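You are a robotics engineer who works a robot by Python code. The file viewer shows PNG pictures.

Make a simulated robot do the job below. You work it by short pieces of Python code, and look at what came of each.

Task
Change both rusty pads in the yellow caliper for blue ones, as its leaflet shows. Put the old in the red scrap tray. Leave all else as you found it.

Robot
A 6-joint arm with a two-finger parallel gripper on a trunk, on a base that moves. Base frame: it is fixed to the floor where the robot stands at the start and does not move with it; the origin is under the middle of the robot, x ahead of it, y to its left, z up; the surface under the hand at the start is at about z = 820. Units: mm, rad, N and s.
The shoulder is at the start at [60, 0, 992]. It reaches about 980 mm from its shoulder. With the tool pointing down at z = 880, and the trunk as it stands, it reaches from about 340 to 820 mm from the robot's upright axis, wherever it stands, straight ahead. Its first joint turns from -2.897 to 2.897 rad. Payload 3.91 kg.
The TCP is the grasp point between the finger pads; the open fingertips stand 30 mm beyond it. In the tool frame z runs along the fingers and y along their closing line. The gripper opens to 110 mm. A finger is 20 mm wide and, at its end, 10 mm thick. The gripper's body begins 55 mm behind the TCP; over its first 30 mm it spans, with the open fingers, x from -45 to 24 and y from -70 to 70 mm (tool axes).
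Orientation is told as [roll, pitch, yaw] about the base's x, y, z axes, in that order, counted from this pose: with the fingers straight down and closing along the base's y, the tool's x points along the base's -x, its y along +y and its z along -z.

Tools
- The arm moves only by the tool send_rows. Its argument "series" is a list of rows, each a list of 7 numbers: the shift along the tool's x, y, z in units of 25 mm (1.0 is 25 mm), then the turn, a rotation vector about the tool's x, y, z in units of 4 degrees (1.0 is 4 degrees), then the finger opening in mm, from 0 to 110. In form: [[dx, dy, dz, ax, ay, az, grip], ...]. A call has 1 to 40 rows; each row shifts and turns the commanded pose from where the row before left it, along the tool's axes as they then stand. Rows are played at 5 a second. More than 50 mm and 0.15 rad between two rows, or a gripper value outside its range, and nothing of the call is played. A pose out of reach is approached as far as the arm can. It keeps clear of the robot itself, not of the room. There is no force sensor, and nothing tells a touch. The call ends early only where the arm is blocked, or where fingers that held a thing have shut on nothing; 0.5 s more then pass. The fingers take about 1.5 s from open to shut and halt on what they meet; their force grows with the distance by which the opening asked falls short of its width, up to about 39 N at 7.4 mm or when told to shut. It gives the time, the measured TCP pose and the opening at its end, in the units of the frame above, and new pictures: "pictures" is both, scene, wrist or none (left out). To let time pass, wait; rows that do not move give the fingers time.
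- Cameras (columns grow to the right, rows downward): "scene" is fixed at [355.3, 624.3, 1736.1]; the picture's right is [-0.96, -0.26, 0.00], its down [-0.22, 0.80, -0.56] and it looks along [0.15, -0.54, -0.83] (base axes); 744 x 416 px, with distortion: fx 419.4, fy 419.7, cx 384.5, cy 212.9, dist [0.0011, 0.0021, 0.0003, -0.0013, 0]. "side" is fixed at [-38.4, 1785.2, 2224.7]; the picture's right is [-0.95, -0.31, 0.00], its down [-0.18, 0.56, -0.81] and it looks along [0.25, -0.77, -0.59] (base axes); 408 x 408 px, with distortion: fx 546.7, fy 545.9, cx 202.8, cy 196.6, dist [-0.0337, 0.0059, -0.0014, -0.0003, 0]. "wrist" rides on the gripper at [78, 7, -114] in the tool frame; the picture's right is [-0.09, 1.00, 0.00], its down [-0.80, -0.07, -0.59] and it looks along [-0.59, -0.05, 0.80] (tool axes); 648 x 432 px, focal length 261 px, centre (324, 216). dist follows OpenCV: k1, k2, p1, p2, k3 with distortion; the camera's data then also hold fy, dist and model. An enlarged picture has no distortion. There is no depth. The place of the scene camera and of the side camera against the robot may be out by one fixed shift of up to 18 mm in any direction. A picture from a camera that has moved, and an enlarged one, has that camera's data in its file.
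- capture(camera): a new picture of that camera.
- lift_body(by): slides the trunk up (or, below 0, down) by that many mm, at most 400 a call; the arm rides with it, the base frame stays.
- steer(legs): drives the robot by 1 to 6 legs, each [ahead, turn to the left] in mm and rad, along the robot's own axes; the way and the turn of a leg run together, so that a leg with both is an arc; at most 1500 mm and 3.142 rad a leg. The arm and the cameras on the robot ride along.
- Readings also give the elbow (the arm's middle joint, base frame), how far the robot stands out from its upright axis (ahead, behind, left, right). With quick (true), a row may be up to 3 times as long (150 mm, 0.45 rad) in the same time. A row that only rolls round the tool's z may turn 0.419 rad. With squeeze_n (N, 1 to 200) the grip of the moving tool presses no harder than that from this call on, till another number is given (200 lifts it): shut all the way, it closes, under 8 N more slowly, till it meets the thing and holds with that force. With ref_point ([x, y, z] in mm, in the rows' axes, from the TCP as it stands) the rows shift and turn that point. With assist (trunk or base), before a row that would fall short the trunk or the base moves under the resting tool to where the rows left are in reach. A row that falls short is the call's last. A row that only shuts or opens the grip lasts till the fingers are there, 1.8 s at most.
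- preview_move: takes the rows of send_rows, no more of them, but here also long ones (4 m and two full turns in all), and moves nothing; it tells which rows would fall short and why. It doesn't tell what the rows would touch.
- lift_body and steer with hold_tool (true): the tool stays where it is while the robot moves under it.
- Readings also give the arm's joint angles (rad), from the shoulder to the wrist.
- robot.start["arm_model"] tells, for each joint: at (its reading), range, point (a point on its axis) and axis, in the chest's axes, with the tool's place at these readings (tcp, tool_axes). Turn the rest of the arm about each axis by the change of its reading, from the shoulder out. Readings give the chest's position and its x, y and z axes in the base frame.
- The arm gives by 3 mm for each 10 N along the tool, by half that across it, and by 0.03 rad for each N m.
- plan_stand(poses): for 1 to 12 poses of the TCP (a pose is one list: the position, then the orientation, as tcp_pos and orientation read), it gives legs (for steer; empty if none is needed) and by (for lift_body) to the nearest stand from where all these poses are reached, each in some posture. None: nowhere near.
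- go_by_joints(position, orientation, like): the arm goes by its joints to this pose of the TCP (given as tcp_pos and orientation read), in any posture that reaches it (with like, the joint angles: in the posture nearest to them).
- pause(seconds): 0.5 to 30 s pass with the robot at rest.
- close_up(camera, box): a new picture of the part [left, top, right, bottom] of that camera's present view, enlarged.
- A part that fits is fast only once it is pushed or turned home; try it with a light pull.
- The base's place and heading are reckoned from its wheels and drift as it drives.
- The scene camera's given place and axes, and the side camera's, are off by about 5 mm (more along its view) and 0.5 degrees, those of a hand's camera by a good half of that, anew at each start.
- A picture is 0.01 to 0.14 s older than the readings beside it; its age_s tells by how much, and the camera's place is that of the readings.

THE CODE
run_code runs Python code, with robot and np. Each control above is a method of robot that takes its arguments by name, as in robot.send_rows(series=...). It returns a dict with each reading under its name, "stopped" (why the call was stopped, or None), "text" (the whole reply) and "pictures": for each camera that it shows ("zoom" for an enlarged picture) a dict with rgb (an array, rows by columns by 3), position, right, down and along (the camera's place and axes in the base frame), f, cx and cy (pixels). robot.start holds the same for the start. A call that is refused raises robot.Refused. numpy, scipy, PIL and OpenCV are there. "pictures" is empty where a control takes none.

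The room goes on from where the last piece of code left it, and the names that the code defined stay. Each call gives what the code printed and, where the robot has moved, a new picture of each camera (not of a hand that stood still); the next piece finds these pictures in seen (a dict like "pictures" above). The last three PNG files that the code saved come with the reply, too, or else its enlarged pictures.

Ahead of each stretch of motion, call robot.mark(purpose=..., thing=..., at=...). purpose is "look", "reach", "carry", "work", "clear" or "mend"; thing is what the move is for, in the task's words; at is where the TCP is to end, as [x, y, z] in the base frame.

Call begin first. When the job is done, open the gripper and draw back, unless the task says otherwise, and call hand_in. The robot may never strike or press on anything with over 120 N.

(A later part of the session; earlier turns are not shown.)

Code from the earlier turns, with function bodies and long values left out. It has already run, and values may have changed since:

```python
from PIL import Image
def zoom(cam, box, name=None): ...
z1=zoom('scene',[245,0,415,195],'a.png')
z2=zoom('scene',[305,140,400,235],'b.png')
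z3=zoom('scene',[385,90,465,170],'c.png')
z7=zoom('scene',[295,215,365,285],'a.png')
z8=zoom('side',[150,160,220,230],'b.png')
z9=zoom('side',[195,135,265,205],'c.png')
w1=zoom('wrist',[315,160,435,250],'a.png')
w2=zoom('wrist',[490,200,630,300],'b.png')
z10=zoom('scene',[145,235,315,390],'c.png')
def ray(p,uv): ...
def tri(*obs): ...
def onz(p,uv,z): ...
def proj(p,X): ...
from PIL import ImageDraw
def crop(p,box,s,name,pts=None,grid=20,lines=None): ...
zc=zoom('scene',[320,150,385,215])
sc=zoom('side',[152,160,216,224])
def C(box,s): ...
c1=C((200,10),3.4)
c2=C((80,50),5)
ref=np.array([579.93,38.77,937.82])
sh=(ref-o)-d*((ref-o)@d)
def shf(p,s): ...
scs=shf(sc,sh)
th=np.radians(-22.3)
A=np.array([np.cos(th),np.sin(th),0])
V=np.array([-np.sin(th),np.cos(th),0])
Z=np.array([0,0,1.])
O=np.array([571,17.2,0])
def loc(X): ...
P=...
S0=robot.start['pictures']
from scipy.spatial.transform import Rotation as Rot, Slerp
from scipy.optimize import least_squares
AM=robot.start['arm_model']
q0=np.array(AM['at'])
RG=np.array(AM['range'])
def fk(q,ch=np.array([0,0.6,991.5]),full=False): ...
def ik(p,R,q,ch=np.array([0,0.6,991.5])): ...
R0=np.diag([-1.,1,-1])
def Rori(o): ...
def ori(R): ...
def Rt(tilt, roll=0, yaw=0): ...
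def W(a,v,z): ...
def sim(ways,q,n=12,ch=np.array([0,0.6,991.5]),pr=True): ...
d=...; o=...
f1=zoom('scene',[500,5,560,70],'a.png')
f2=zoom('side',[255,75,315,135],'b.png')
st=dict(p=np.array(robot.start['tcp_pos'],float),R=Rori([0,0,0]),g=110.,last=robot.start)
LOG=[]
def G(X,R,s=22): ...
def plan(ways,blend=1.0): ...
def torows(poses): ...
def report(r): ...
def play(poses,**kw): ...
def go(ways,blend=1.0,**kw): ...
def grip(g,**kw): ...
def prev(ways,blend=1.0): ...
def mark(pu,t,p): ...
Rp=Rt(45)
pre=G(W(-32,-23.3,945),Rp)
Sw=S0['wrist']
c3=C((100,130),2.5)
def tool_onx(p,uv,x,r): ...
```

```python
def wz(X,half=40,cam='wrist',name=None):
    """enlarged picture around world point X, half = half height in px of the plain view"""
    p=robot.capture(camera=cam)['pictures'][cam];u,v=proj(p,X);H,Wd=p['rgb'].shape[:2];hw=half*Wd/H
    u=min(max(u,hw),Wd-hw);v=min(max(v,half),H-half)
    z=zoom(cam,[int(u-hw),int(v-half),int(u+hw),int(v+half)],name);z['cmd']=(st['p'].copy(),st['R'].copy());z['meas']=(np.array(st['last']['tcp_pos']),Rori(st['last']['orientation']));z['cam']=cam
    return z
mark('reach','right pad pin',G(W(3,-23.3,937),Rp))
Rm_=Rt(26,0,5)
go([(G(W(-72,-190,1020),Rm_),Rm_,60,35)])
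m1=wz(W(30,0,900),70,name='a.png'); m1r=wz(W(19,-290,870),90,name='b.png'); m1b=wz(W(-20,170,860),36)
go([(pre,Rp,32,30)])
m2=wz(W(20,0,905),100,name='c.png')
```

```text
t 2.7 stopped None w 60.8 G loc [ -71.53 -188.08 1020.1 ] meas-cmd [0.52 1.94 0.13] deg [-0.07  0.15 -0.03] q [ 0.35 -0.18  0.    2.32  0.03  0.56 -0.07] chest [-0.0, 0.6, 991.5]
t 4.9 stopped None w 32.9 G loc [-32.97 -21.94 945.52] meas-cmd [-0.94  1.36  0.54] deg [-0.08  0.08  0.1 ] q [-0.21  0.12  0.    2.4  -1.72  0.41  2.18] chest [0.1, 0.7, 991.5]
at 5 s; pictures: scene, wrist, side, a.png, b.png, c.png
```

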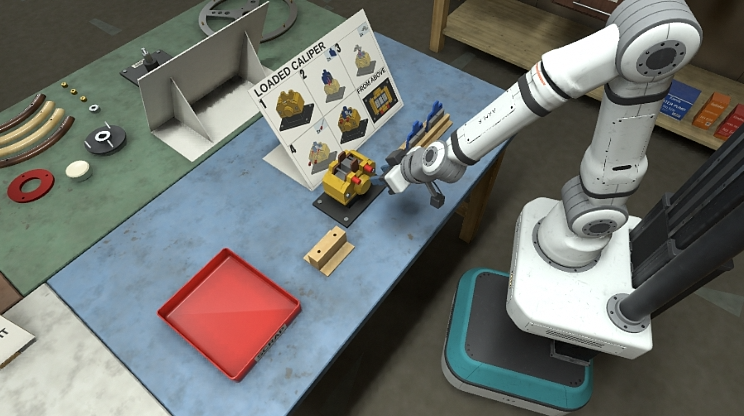

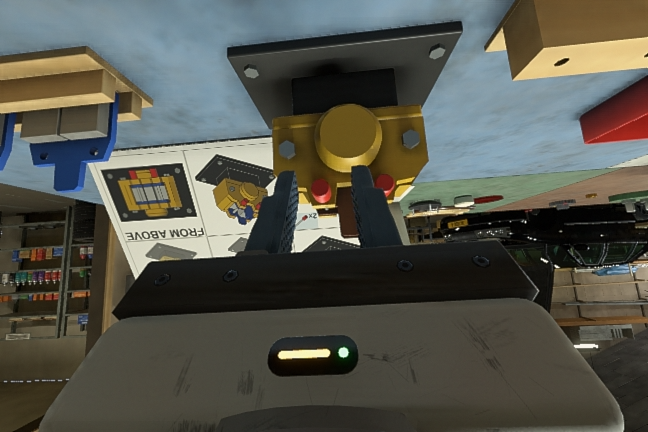

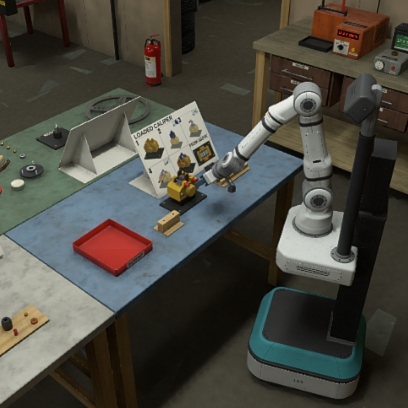

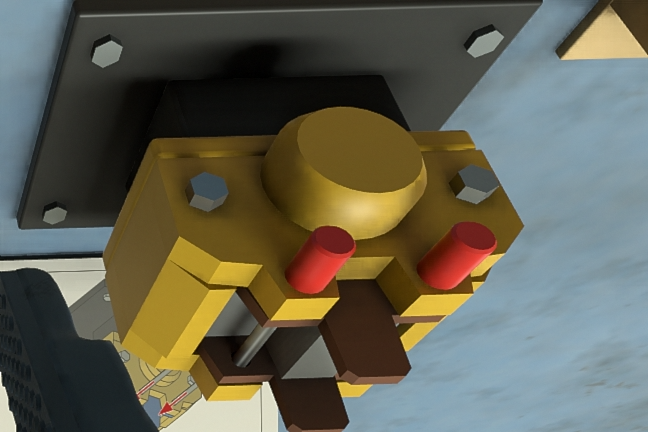

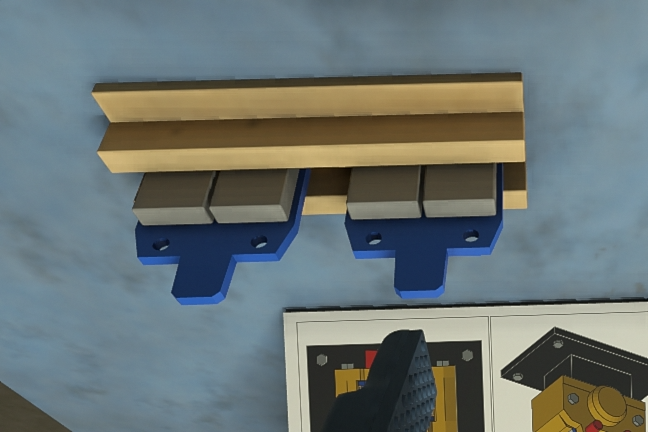

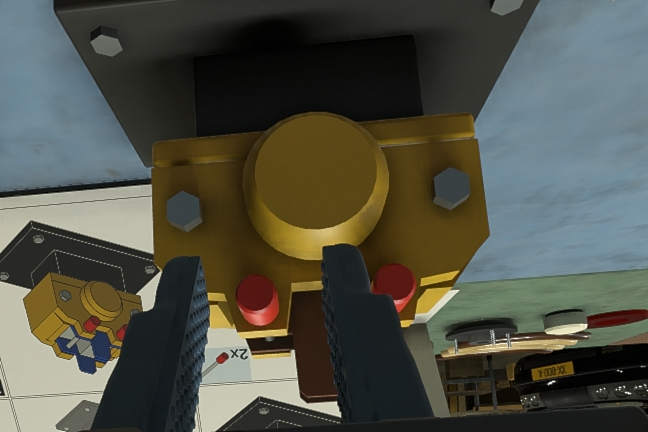

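```python
m2a=wz(W(5,0,925),48);m2b=wz(W(-20,160,850),48);m2r=wz(W(19,-240,870),72);m2p=wz(W(6,0,835),80)
m2l=zoom('wrist',[90,140,300,260],'c.png')
crop(m2a,(0,0,648,432),2,'a.png',grid=40)
def sheet(ps,name,cols=2):
    w=max(p['rgb'].shape[1] for p in ps);h=max(p['rgb'].shape[0] for p in ps)
    im=Image.new('RGB',(w*cols,h*((len(ps)+cols-1)//cols)))
    for i,p in enumerate(ps): im.paste(Image.fromarray(p['rgb']),(w*(i%cols),h*(i//cols)))
    im.save(name)
sheet([m2b,m2r,m2p,m1b],'b.png')
for z in (m1,m2):
    pm,Rm=z['meas'];print(Rm.T@(z['position']-pm),[np.round(Rm.T@z[k],4).tolist() for k in ('right','down','along')])
print(R0.T@(w1['position']-robot.start['tcp_pos']))
```

```text
[  78.36    7.03 -113.4 ] [[-0.0887, 0.996, 0.0007], [-0.8005, -0.0708, -0.595], [-0.5927, -0.0534, 0.8037]]
[  77.88    6.17 -112.55] [[-0.0888, 0.9961, -0.0004], [-0.8001, -0.0715, -0.5956], [-0.5933, -0.0525, 0.8033]]
[  77.5    7.3 -114.7]
at 5 s; pictures: c.png, a.png, b.png
```

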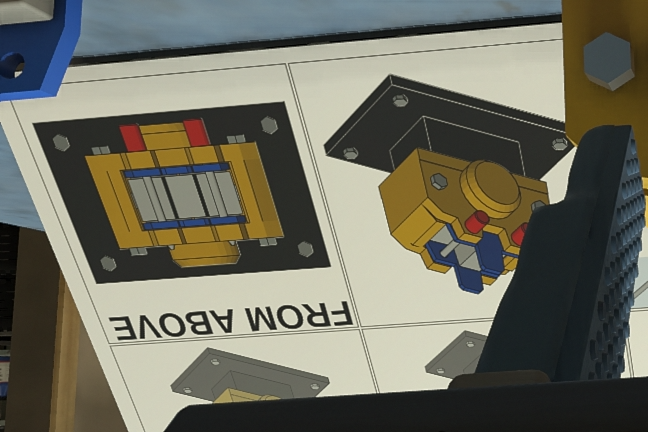

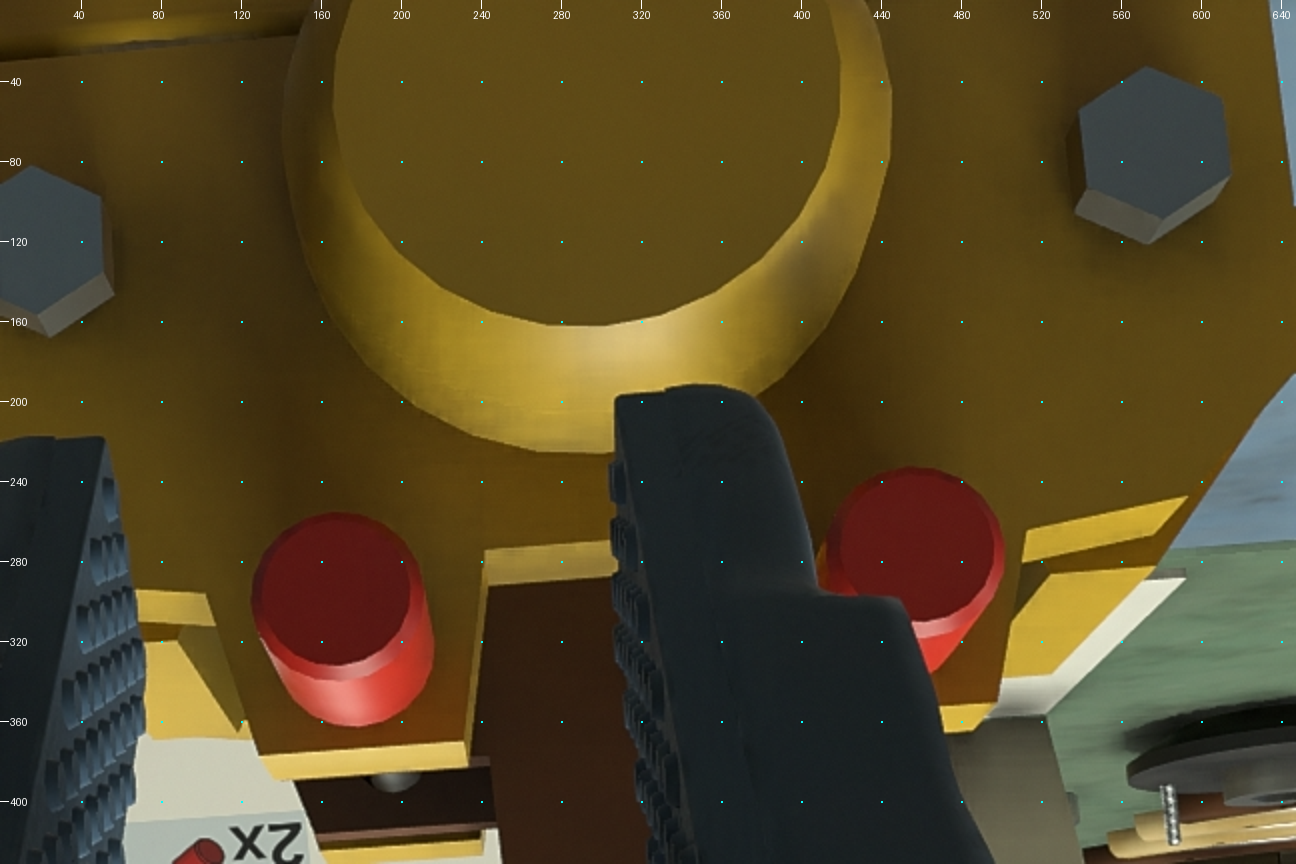

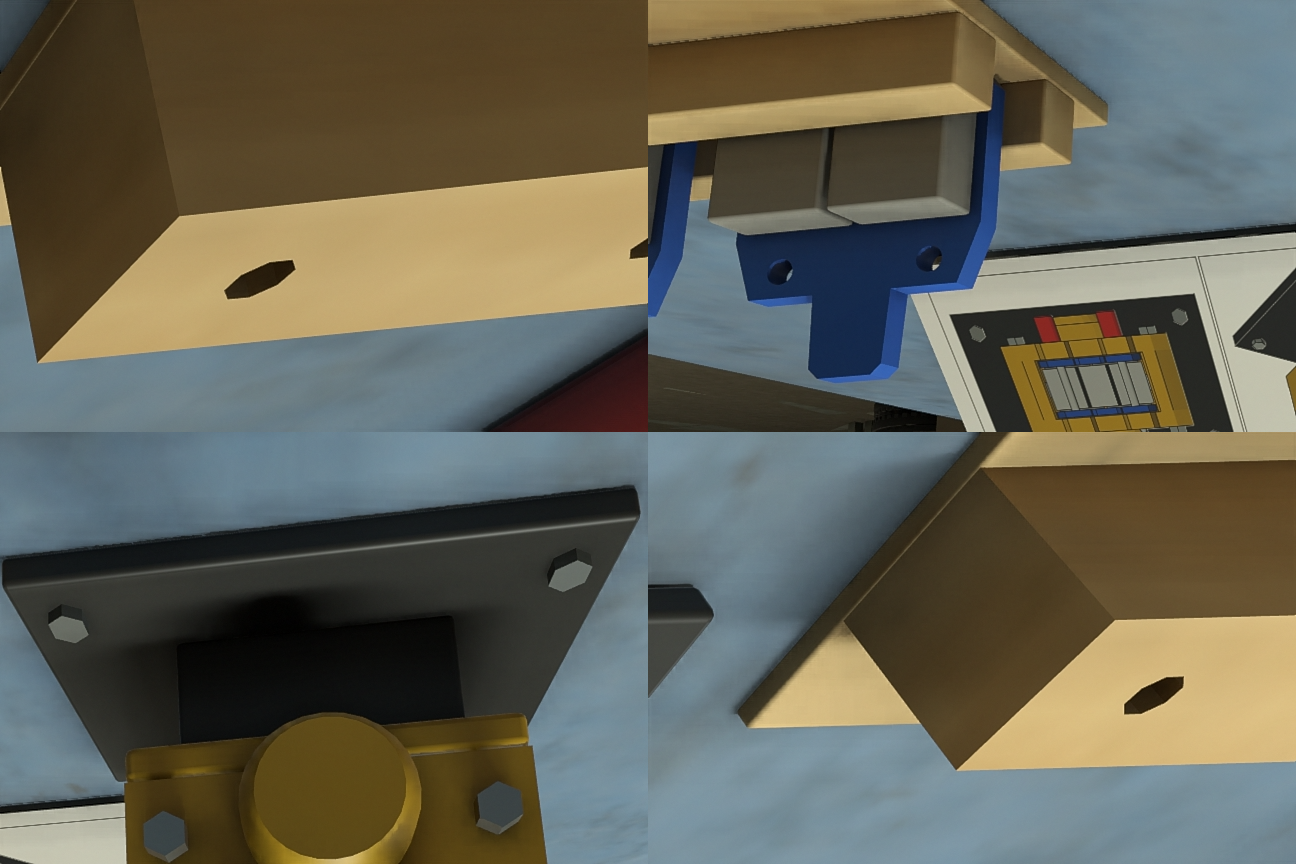

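```python
for z in (m1,m2):
    pm,Rm=z['cmd'];print(Rm.T@(z['position']-pm),[np.round(Rm.T@z[k],4).tolist() for k in ('right','down','along')])
for p_,R_,r in LOG: print('fk-cmd',fk(np.array(r['joint angles']),np.array(r['chest position']))[0]-p_, np.array(r['tcp_pos'])-p_, r['joint angles'])
def kind(p):
    if np.linalg.norm(np.array(p['position'])-[355.3,624.3,1736.1])<1: return 'scene'
    if np.linalg.norm(np.array(p['position'])-[-38.4,1785.2,2224.7])<1: return 'side'
    return 'wrist'
CAL={k:np.zeros(6) for k in ('scene','side','wrist')}
def cor(p,cal=None):
    c=(cal or CAL)[kind(p)];M=np.array([p['right'],p['down'],p['along']]).T
    M2=M@Rot.from_rotvec(c[3:]/1000).as_matrix();q=dict(p)
    q['position']=np.array(p['position'])+M@c[:3];q['right'],q['down'],q['along']=M2.T;return q
OB=dict(
pinR=[(m2a,(167,295.5)),(m1,(334,240)),(zc,c1(1001,411)),(sc,c2(1014,416))],
pinL=[(m2a,(457.5,273.5)),(m1,(475,236)),(zc,c1(741,667)),(w2,(312,309)),(sc,c2(783,573))],
boltNL=[(m2p,(570,144)),(m1,(485,43)),(z2,(344,346.5)),(w2,(231,178)),(z8,(174,296))],
boltNR=[(m2p,(68,197)),(m1,(106,53)),(z2,(501,183)),(z8,(306,202.5))],
hexR=[(m2p,(165,400)),(m1,(209,186))],
hexL=[(m2a,(576.5,70.5)),(m1,(479,180))],
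h1=[(m2b,(260,279.5)),(m1b,(506,263.5)),(z7,(400,119)),(w2,(441,222.5)),(z8,(135,314))],
h2=[(z7,(306,217)),(w2,(534,247.5)),(z8,(80,353))],
bNR=[(m2b,(179,215)),(m1b,(467,187)),(z7,(465,101)),(w2,(430,190))],
bFR=[(m2b,(37,362)),(m1b,(308,337)),(z7,(408,62)),(w2,(377,233))],
bNL=[(z7,(297,278)),(w2,(599,236))],bFL=[(z7,(239,238)),(w2,(543,277))],
p1R=[(m2r,(132,272)),(m1r,(374,239)),(w1,(439,302)),(z3,(349,190))],
p1L=[(m2r,(281,258)),(m1r,(472,235)),(w1,(550,330)),(z3,(299,239)),(z9,(153,206))],
p2R=[(m1r,(161,244)),(w1,(184,238)),(z3,(451,87)),(z9,(267,129))],
p2L=[(m1r,(259,241)),(w1,(303,269)),(z3,(405,131)),(z9,(232,152))],
NRnr=[(m2a,(129,377)),(zc,c1(914,231)),(m1,(281,298))],
NRnl=[(m2a,(232,370)),(zc,c1(812,329)),(sc,c2(857,336)),(m1,(339,297))],
NLnl=[(m2a,(498.5,350)),(zc,c1(547,589)),(sc,c2(626,492)),(m1,(473,293))],
)
def BA(show=True):
    names=list(OB);X0=np.array([tri(*[(cor(p),uv) for p,uv in OB[n]])[0] for n in names])
    def f(x):
        cal=dict(scene=x[:6],side=x[6:12],wrist=x[12:18]);r=[];cache={}
        for n,X in zip(names,x[18:].reshape(-1,3)):
            for p,uv in OB[n]:
                if id(p) not in cache: cache[id(p)]=cor(p,cal)
                q=cache[id(p)];D=np.linalg.norm(X-q['position']);sg=np.hypot(0.8,(0.15 if kind(p)=='wrist' else 0)*q['f']/D)
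                r+=list((proj(q,X)-uv)/sg)
        return np.r_[r,x[:6]/[12,12,12,9,9,9],x[6:12]/[12,12,12,9,9,9],x[12:18]/[2.5,2.5,3,5,5,5]]
    s=least_squares(f,np.r_[CAL['scene'],CAL['side'],CAL['wrist'],X0.ravel()],loss='soft_l1')
    x=s.x;CAL.update(scene=x[:6],side=x[6:12],wrist=x[12:18]);sd=np.sqrt(np.diag(np.linalg.inv(s.jac.T@s.jac)))
    print(CAL,'sd',sd[12:18],'rms',np.sqrt((s.fun**2).mean()))
    PT=dict(zip(names,x[18:].reshape(-1,3)))
    if show:
        for i,n in enumerate(names): print(n,loc(PT[n]),sd[18+3*i:21+3*i],[round(float(np.linalg.norm(proj(cor(p),PT[n])-uv)),1) for p,uv in OB[n]])
    return PT
PT=BA()
```

```text
[  77.37    9.04 -113.42] [[-0.0888, 0.996, 0.002], [-0.8021, -0.0703, -0.5929], [-0.5905, -0.0543, 0.8052]]
[  78.02    7.31 -113.72] [[-0.0866, 0.9963, -0.0006], [-0.8011, -0.0699, -0.5944], [-0.5923, -0.0509, 0.8041]]
fk-cmd [0.07 1.63 0.44] [1.22 1.6  0.13] [0.346, -0.185, 0.0, 2.323, 0.031, 0.555, -0.066]
fk-cmd [0.62 0.82 2.37] [-0.36  1.61  0.54] [-0.209, 0.115, 0.0, 2.398, -1.716, 0.414, 2.176]
{'scene': array([ 6.74, -7.  , 27.48,  0.13, -5.65,  0.08]), 'side': array([ 3.5 , -2.6 , 29.61,  0.8 ,  3.76,  1.08]), 'wrist': array([-2.64, -0.82,  3.29, -3.1 , -2.09, -1.53])} sd [1.82 1.75 1.51 2.39 1.52 2.11] rms 0.7818574857672009
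pinR [  1.   -30.03 936.81] [1.56 1.62 1.48] [0.3, 0.3, 0.3, 0.5]
pinL [  0.46  15.6  937.1 ] [1.64 1.63 1.44] [1.6, 0.1, 1.1, 2.1, 0.4]
boltNL [  8.66  67.12 833.88] [2.05 1.63 1.4 ] [0.6, 0.1, 0.3, 0.8, 0.6]
boltNR [ 10.46 -81.51 833.46] [1.78 1.6  1.54] [0.6, 0.4, 0.5, 0.1]
hexR [ 15.16 -55.3  898.87] [1.63 1.6  1.52] [0.1, 0.1]
hexL [ 13.88  41.61 899.38] [1.95 1.63 1.45] [0.9, 1.8]
h1 [-16.84 133.53 869.62] [2.07 1.68 1.35] [0.6, 1.3, 0.2, 0.8, 0.1]
h2 [-17.64 188.83 869.82] [2.18 1.77 1.39] [0.5, 0.3, 0.8]
bNR [-31.48 111.47 869.38] [2.05 1.69 1.37] [0.4, 1.0, 0.6, 0.6]
bFR [ -1.9  111.68 869.64] [2.04 1.66 1.35] [0.3, 0.6, 0.2, 2.1]
bNL [-32.8  210.13 870.07] [2.23 1.79 1.4 ] [0.1, 0.1]
bFL [ -3.66 211.13 870.03] [2.24 1.77 1.38] [0.3, 0.5]
p1R [  19.74 -267.91  885.28] [1.42 1.54 1.75] [0.5, 1.4, 0.6, 0.9]
p1L [  19.37 -222.26  885.14] [1.44 1.55 1.69] [0.9, 2.0, 0.3, 0.6, 1.0]
p2R [  21.17 -367.29  884.41] [1.31 1.5  1.98] [0.5, 0.3, 0.5, 0.2]
p2L [  20.83 -321.76  884.99] [1.34 1.52 1.91] [1.6, 0.2, 1.4, 0.1]
NRnr [ 20.21 -38.84 945.48] [1.57 1.6  1.51] [1.8, 0.6, 4.2]
NRnl [ 19.73 -20.76 945.87] [1.55 1.6  1.45] [0.3, 0.3, 0.6, 0.6]
NLnl [ 19.22  24.77 945.82] [1.63 1.62 1.42] [0.3, 0.2, 0.1, 0.2]
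at 5 s; pictures: none, as the robot has not moved
```

```python
def fingerlines(p,R,w,tip=30):
    L=[]
    for s in (1,-1):
        y0,y1=s*w/2,s*(w/2+10)
        for y in (y0,y1): L.append([p+R@np.array(x) for x in [(10,y,-30),(10,y,tip),(-10,y,tip),(-10,y,-30)]])
        for x in (10,-10): L.append([p+R@np.array([x,y,tip]) for y in (y0,y1)])
    return L
def sheetf(files,name,cols=2):
    sheet([dict(rgb=np.array(Image.open(f))) for f in files],name,cols)
p0=np.array([268.7,-348.3,1136.8])
crop(cor(f1),(230,130,470,400),2.5,'/tmp/1.png',lines=fingerlines(p0,R0,110))
crop(cor(f2),(100,170,280,370),3.3,'/tmp/2.png',lines=fingerlines(p0,R0,110))
sheetf(['/tmp/1.png','/tmp/2.png'],'a.png')
pc=st['p']+np.array([0.2,0.9,0.3])
crop(cor(m2),(80,200,460,432),3,'b.png',lines=fingerlines(pc,st['R'],32.5))
f3=wz(st['p'],35,'scene');f4=wz(st['p'],34,'side')
crop(cor(f3),(230,80,490,330),2.5,'/tmp/1.png',lines=fingerlines(pc,st['R'],32.5))
crop(cor(f4),(100,110,300,300),3.3,'/tmp/2.png',lines=fingerlines(pc,st['R'],32.5))
sheetf(['/tmp/1.png','/tmp/2.png'],'c.png')
```

```text
at 5 s; pictures: 1.png, 2.png, c.png
```

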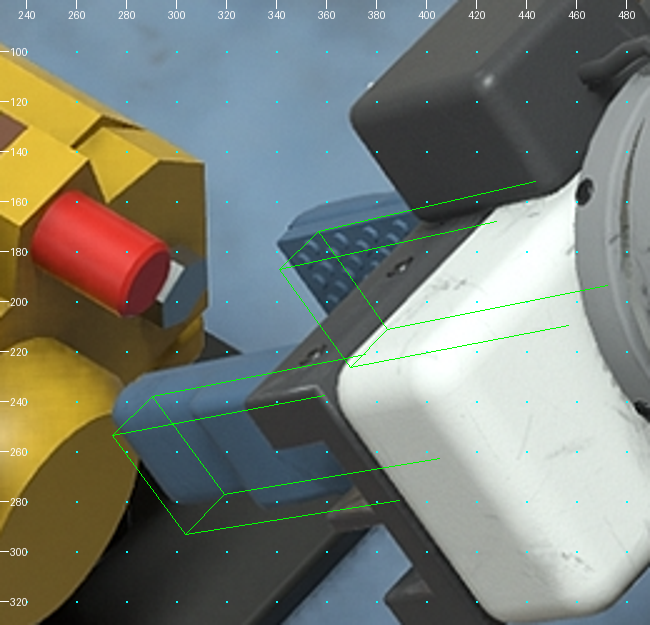

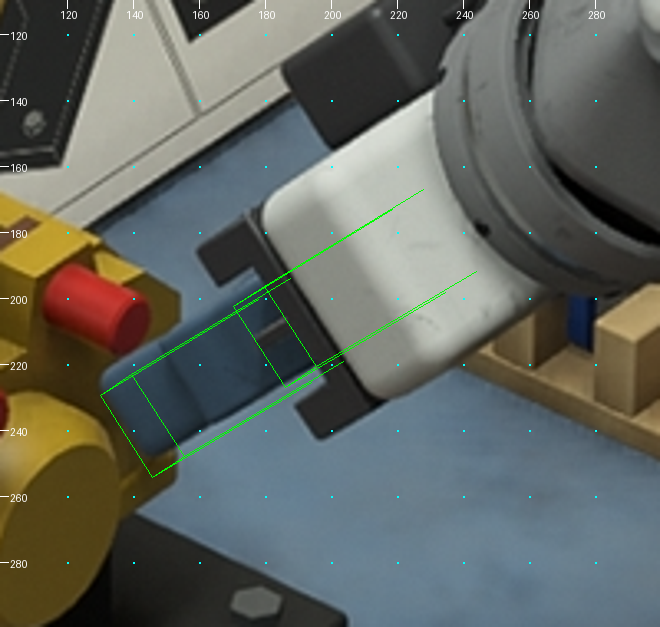

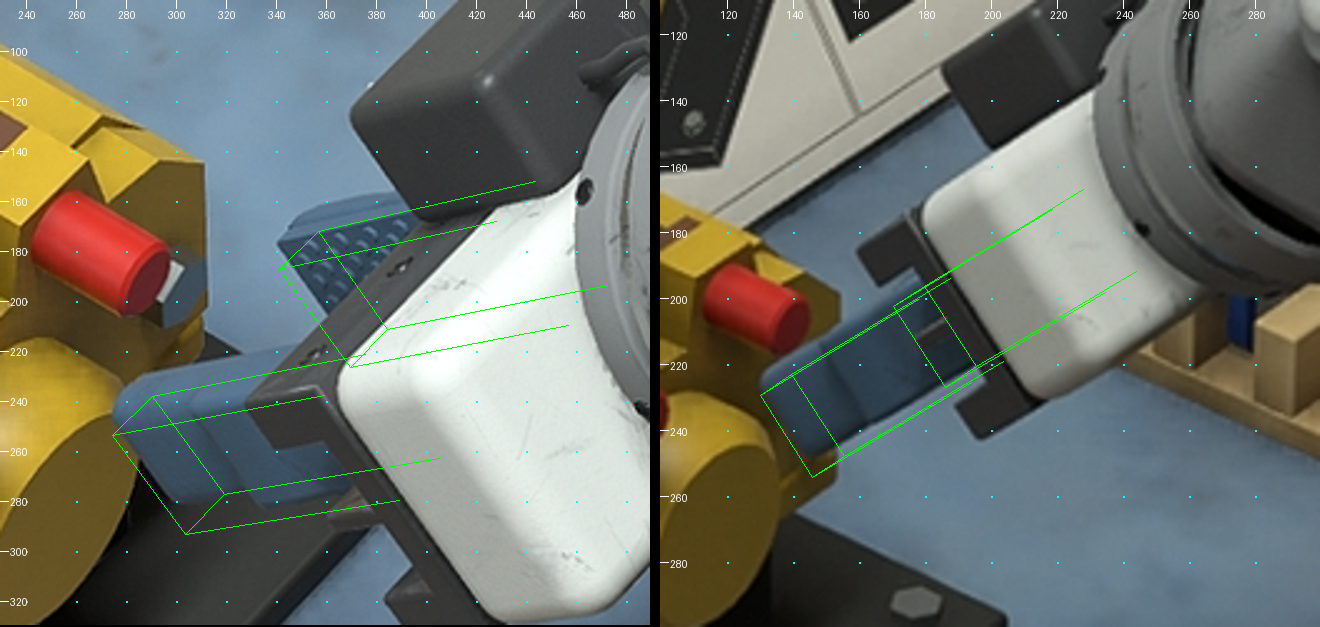

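```python
def crop(p,box,s,name=None,pts=None,grid=20,lines=None):
    l,t,r,b=box
    im=Image.fromarray(p['rgb']).crop(box).resize((int((r-l)*s),int((b-t)*s)),Image.BICUBIC)
    d=ImageDraw.Draw(im)
    T=lambda u,v:((u+.5-l)*s,(v+.5-t)*s)
    if grid:
        for u in range((l//grid+1)*grid,r,grid):
            x,_=T(u,0);d.line([(x,0),(x,8)],fill=(255,255,255));d.text((x-8,9),str(u),fill=(255,255,255))
            for v in range((t//grid+1)*grid,b,grid):
                x,y=T(u,v);d.point([(x,y),(x+1,y),(x,y+1),(x+1,y+1)],fill=(0,255,255))
        for v in range((t//grid+1)*grid,b,grid):
            _,y=T(0,v);d.line([(0,y),(8,y)],fill=(255,255,255));d.text((10,y-5),str(v),fill=(255,255,255))
    for X in (pts if pts is not None else []):
        x,y=T(*proj(p,X));d.ellipse([x-2,y-2,x+2,y+2],outline=(0,255,0))
    for L in (lines or []):
        d.line([T(*proj(p,X)) for X in L],fill=(0,255,0))
    if name: im.save(name)
    return dict(rgb=np.array(im))
sheet([crop(cor(f1),(230,130,470,400),2.5,lines=fingerlines(p0,R0,110)),crop(cor(f2),(100,170,280,370),3.3,lines=fingerlines(p0,R0,110))],'a.png')
_=crop(cor(m2),(80,200,460,432),3,'b.png',lines=fingerlines(pc,st['R'],32.5))
mf=wz(st['p']+st['R'][:,2]*15,38);mfb=dict(mf);mfb['rgb']=(255*(mf['rgb']/255.)**0.55).astype(np.uint8)
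_=crop(cor(mfb),(0,0,648,432),2,'c.png',lines=fingerlines(pc,st['R'],32.5),grid=40)
```

```text
at 5 s; pictures: a.png, b.png, c.png
```

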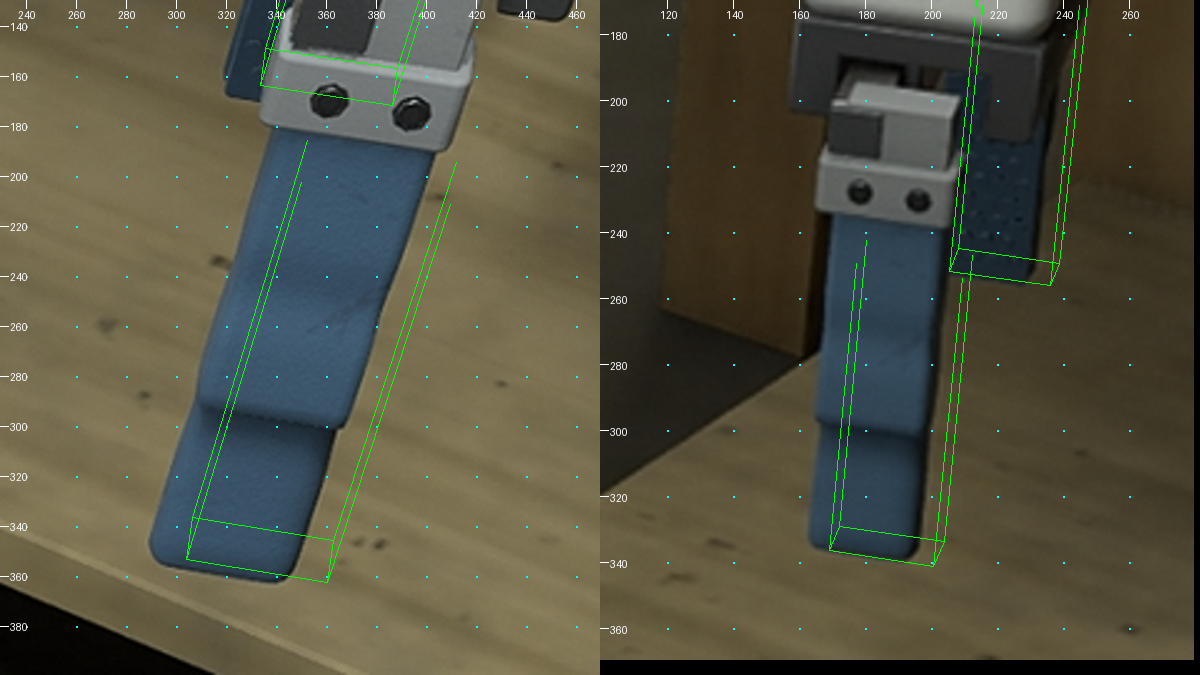

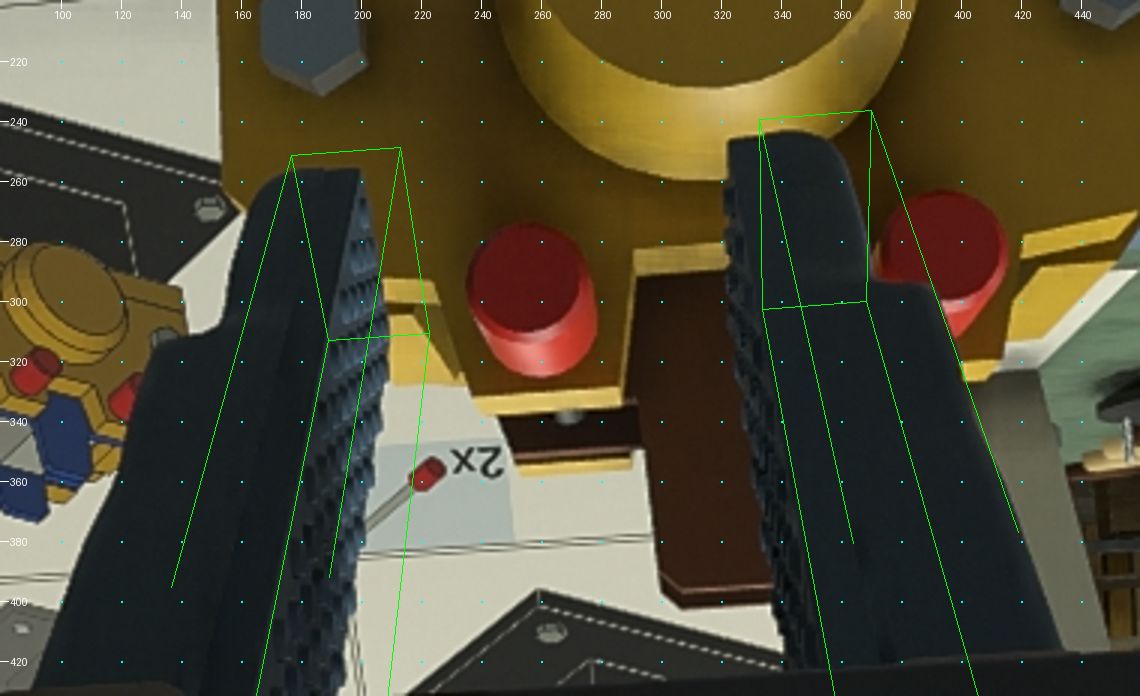

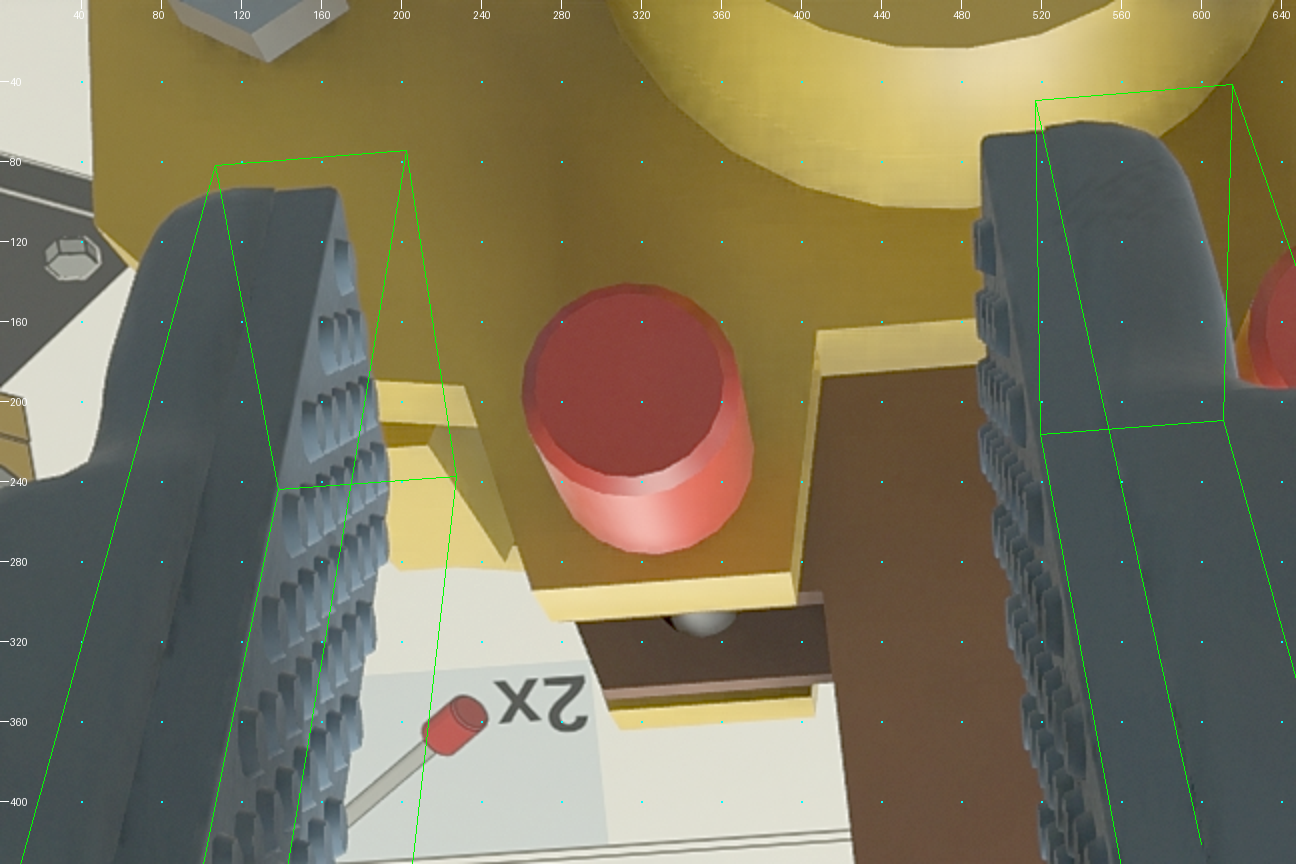

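```python
def orth(M): U,_,Vt=np.linalg.svd(M);return U@Vt
HE=orth(np.array([[-0.0887,0.996,0],[-0.8003,-0.0712,-0.5953],[-0.593,-0.0528,0.8035]]).T);HP=np.array([77.9,6.95,-113.8])
def toolcam(p):
    q=dict(p);q['position']=HP;q['right'],q['down'],q['along']=HE.T;return q
Rc=st['R']
KN=[(toolcam(mf),(9.6,-16.9,29.6),(167.5,93),.4),(toolcam(mf),(9.6,16.9,29.6),(490,67.5),.4),
(toolcam(Sw),(9.6,55.6,29.6),c3(791,78),.6),(toolcam(Sw),(9.6,-55.6,29.6),c3(331,115),.6),(toolcam(Sw),(-9.6,-55.3,29.6),c3(353,178),.8),
(f3,pc+Rc@[-9.7,-16.9,29.7],(340.3,176.7),.7),(f1,p0+R0@[0,63,29],(317,359),1),(f1,p0+R0@[-9.7,-55.6,29.7],(318.5,167.5),.8),
(f2,p0+R0@[9.7,-55.6,29.7],(229.5,254.5),1),(f2,p0+R0@[0,63,29],(178.5,337),1),(f4,pc+Rc@[0,24.3,29.5],(136.5,236.8),1)]
def pid(p): return tuple(np.round(p['position'],1))
PE={}
def cor2(p,cal=None,pe=None):
    q=cor(p,cal);e=(PE if pe is None else pe).get(pid(p))
    if e is not None:
        M=Rot.from_rotvec(e[3:]/1000).as_matrix();q['position']=q['position']+e[:3]
        for k in ('right','down','along'): q[k]=M@q[k]
    return q
def BA(show=True):
    names=list(OB);X0=np.array([tri(*[(cor(p),uv) for p,uv in OB[n]])[0] for n in names])
    ids=sorted({pid(p) for n in names for p,_ in OB[n] if kind(p)=='wrist'});k=18+6*len(ids)
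    def f(x):
        cal=dict(scene=x[:6],side=x[6:12],wrist=x[12:18]);pe=dict(zip(ids,x[18:k].reshape(-1,6)));r=[];cache={}
        for n,X in zip(names,x[k:].reshape(-1,3)):
            for p,uv in OB[n]:
                if id(p) not in cache: cache[id(p)]=cor2(p,cal,pe)
                r+=list((proj(cache[id(p)],X)-uv)/0.9)
        for p,X,uv,sg in KN:
            q=cor(p,cal);r+=list((proj(q,X)-uv)/(sg*q['f']/np.linalg.norm(X-q['position'])))
        return np.r_[r,x[:6]/[12,12,15,9,9,9],x[6:12]/[12,12,15,9,9,9],x[12:18]/[2.5,2.5,3,5,5,5],(x[18:k].reshape(-1,6)/[.6,.6,.6,1.8,1.8,1.8]).ravel()]
    s=least_squares(f,np.r_[CAL['scene'],CAL['side'],CAL['wrist'],np.zeros(k-18),X0.ravel()],loss='soft_l1')
    x=s.x;CAL.update(scene=x[:6],side=x[6:12],wrist=x[12:18]);PE.update(zip(ids,x[18:k].reshape(-1,6)));sd=np.sqrt(np.diag(np.linalg.inv(s.jac.T@s.jac)))
    print(CAL,'sd',sd[12:18],'rms',np.sqrt((s.fun**2).mean()));print(x[18:k].reshape(-1,6))
    PT=dict(zip(names,x[k:].reshape(-1,3)))
    if show:
        for i,n in enumerate(names): print(n,loc(PT[n]),sd[k+3*i:k+3+3*i],[round(float(np.linalg.norm(proj(cor2(p),PT[n])-uv)),1) for p,uv in OB[n]])
        for p,X,uv,sg in KN: q=cor(p);print((proj(q,X)-uv)*np.linalg.norm(X-q['position'])/q['f'],end=' ')
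    return PT
PT=BA()
```

```text
{'scene': array([ 5.25, -3.47, 12.67, -1.69, -2.59, -1.97]), 'side': array([-0.18,  2.56,  4.44,  1.42,  5.84, -1.15]), 'wrist': array([ 0.41, -0.69, -1.9 ,  2.85, -1.85, -3.  ])} sd [0.45 0.6  0.77 3.22 1.92 2.14] rms 0.6568165769271475
[[ 0.06 -0.15 -0.23  0.12  0.15 -1.91]
 [-0.42 -0.34  0.44 -2.34 -0.09 -0.57]
 [-0.2   0.13  0.38 -0.47  0.39  0.84]]
pinR [ -2.93 -26.57 936.77] [0.7  0.65 0.74] [0.2, 0.4, 0.2, 0.4]
pinL [ -3.44  19.5  936.84] [0.75 0.68 0.79] [0.8, 0.1, 1.3, 2.3, 0.5]
boltNL [  4.46  71.45 832.45] [0.95 0.82 0.99] [0.5, 0.3, 0.5, 0.4, 0.7]
boltNR [  6.29 -78.73 832.43] [0.84 0.77 0.92] [0.5, 0.5, 0.6, 0.1]
hexR [ 11.29 -52.11 898.43] [0.84 0.7  0.83] [0.1, 0.2]
hexL [  9.89  45.66 898.7 ] [1.17 0.73 0.93] [0.5, 1.7]
h1 [-21.07 138.67 868.43] [0.95 0.84 0.99] [0.1, 0.3, 0.3, 0.4, 0.4]
h2 [-21.73 194.49 868.42] [1.03 0.92 1.11] [0.2, 0.1, 0.3]
bNR [-35.9  116.32 868.36] [0.92 0.81 0.96] [0.2, 0.2, 0.7, 0.9]
bFR [ -6.02 116.54 868.44] [0.94 0.82 0.97] [0.2, 0.2, 0.4, 1.9]
bNL [-36.98 216.1  868.57] [1.07 0.95 1.17] [0.3, 0.4]
bFL [ -7.55 217.12 868.39] [1.09 0.96 1.16] [0.3, 0.3]
p1R [  15.55 -266.04  885.47] [0.69 0.7  0.77] [0.2, 1.0, 0.3, 0.6]
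p1L [  15.09 -220.07  885.27] [0.67 0.7  0.74] [0.4, 0.7, 0.1, 0.8, 0.9]
p2R [  16.28 -366.08  885.81] [0.74 0.74 0.9 ] [0.3, 0.1, 0.3, 0.5]
p2L [  16.08 -320.32  886.  ] [0.73 0.72 0.88] [0.9, 0.2, 1.5, 0.4]
NRnr [ 16.47 -35.36 945.6 ] [0.76 0.71 0.78] [0.8, 0.5, 4.5]
NRnl [ 16.03 -17.16 945.81] [0.73 0.67 0.77] [0.1, 0.3, 0.5, 0.5]
NLnl [ 15.55  28.8  945.63] [0.78 0.69 0.81] [0.1, 0.4, 0.2, 0.3]
[ 0.28 -0.11] [-0.45 -0.04] [-0.13 -0.02] [ 0.63 -0.28] [0.79 0.23] [0.01 0.23] [ 0.26 -1.86] [ 0.68 -0.26] [-0.74  1.71] [ 0.06 -0.28] [ 1.75 -0.94]
at 5 s; pictures: none, as the robot has not moved
```

```python
th=np.radians(-21.65); A=np.array([np.cos(th),np.sin(th),0]); V=np.array([-np.sin(th),np.cos(th),0])
O=(PT['pinR']+PT['pinL'])/2; O[2]=0
for n in PT: print(n,loc(PT[n]))
st['p']=st['p']+np.array([0.2,0.7,0.3])
Rp=Rt(45);ZP=936.8
gR=G(W(4,-23.05,ZP),Rp)
mark('reach','right pad pin',gR)
go([(G(W(-14,-23.05,ZP+2),Rp),Rp,27,10),(gR,Rp,27,7)])
g1=wz(W(0,-23,ZP),40);g1s=wz(W(20,-10,ZP),35,'scene');g1d=wz(W(20,-10,ZP),34,'side')
def circ(c,e1,e2,r): return [c+r*(np.cos(t)*e1+np.sin(t)*e2) for t in np.linspace(0,2*np.pi,25)]
L=fingerlines(st['p'],st['R'],27.5)+[circ(W(0,-23.05,ZP),V,Z,6),circ(W(0,23.05,ZP),V,Z,6)]
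sheet([crop(cor(g1),(0,0,648,432),1,lines=L,grid=0),crop(cor(g1s),(50,0,698,417),1,lines=L,grid=0),crop(cor(g1d),(0,0,408,408),1,lines=L,grid=0)],'a.png')
```

```text
pinR [ -0.01 -23.04 936.77]
pinL [  0.01  23.04 936.84]
boltNL [  8.5   74.89 832.45]
boltNR [  8.62 -75.3  832.43]
hexR [ 13.92 -48.74 898.43]
hexL [ 13.63  49.04 898.7 ]
h1 [-16.27 142.4  868.43]
h2 [-16.29 198.22 868.42]
bNR [-31.35 120.22 868.36]
bFR [ -1.47 120.1  868.44]
bNL [-31.3  220.   868.57]
bFL [ -1.86 220.69 868.39]
p1R [  15.76 -262.7   885.47]
p1L [  15.81 -216.72  885.27]
p2R [  15.35 -362.74  885.81]
p2L [  15.67 -316.98  886.  ]
NRnr [ 19.3  -32.04 945.6 ]
NRnl [ 19.06 -13.85 945.81]
NLnl [ 19.1   32.12 945.63]
t 6.5 stopped None w 26.8 G loc [  3.21 -22.76 938.18] meas-cmd [-0.72  0.28  1.44] deg [-0.    0.25  0.05] q [-0.14  0.18  0.    2.33 -1.81  0.37  2.21] chest [-0.0, 0.7, 991.5]
at 6 s; pictures: scene, wrist, side, a.png
```

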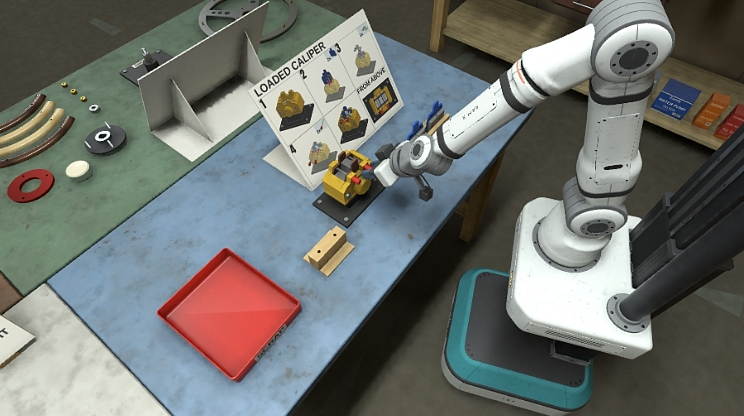

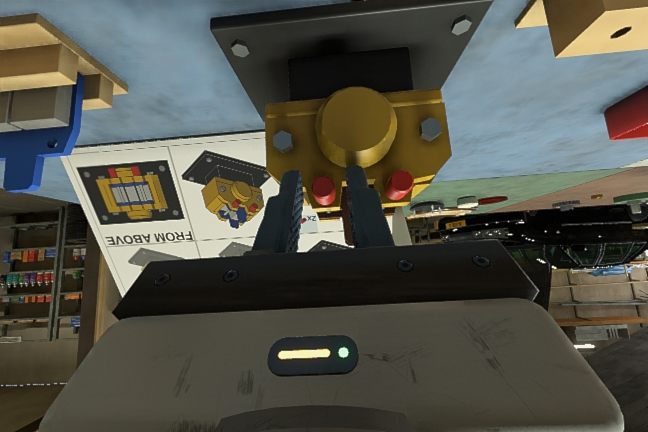

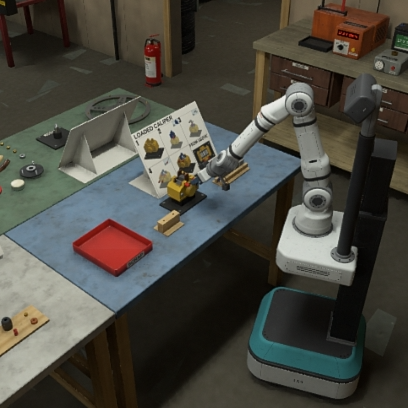

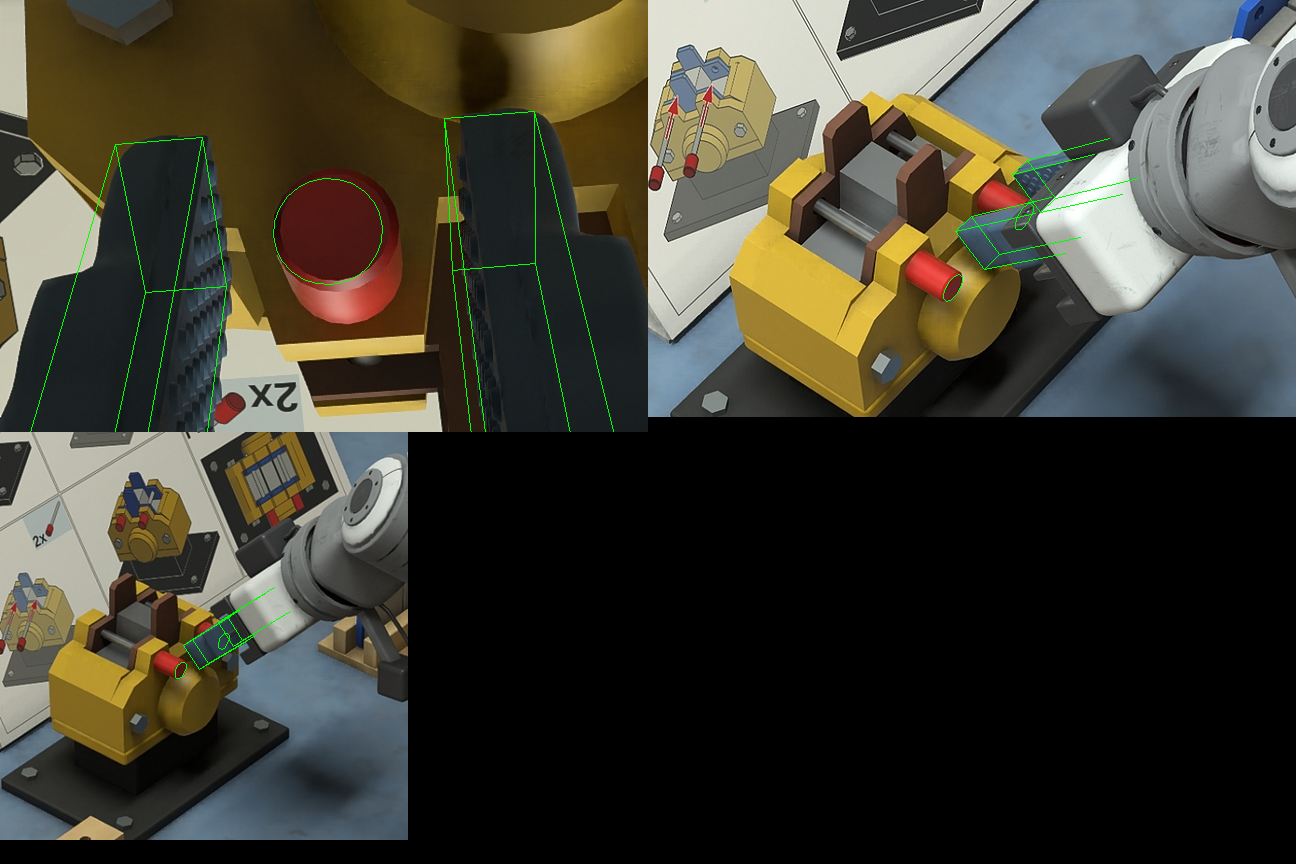

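```python
grip(0)
g2=wz(W(0,-23,ZP),40)
out=G(W(-79,-23.05,ZP),Rp)
mark('work','right pad pin',out)
go([(G(W(-8,-23.05,ZP),Rp),Rp,0,4),(out,Rp,0,9)])
g3=wz(W(-40,-23,ZP),40);g3s=wz(W(0,-10,ZP),35,'scene');g3d=wz(W(-10,-10,ZP),34,'side')
sheet([g2,g3,g3s,g3d],'a.png')
```

```text
t 7.2 stopped None w 12.4 G loc [  3.44 -22.81 937.88] meas-cmd [-0.5   0.26  1.14] deg [ 0.    0.25 -0.07] q [-0.15  0.19  0.    2.33 -1.81  0.37  2.21] chest [-0.0, 0.6, 991.5]
t 10.1 stopped None w 12.4 G loc [-79.97 -24.51 937.89] meas-cmd [-0.91 -1.55  1.14] deg [0.04 0.19 0.26] q [-0.28  0.04  0.    2.52 -1.76  0.46  2.29] chest [-0.1, 0.7, 991.5]
at 10 s; pictures: scene, wrist, side, a.png
```

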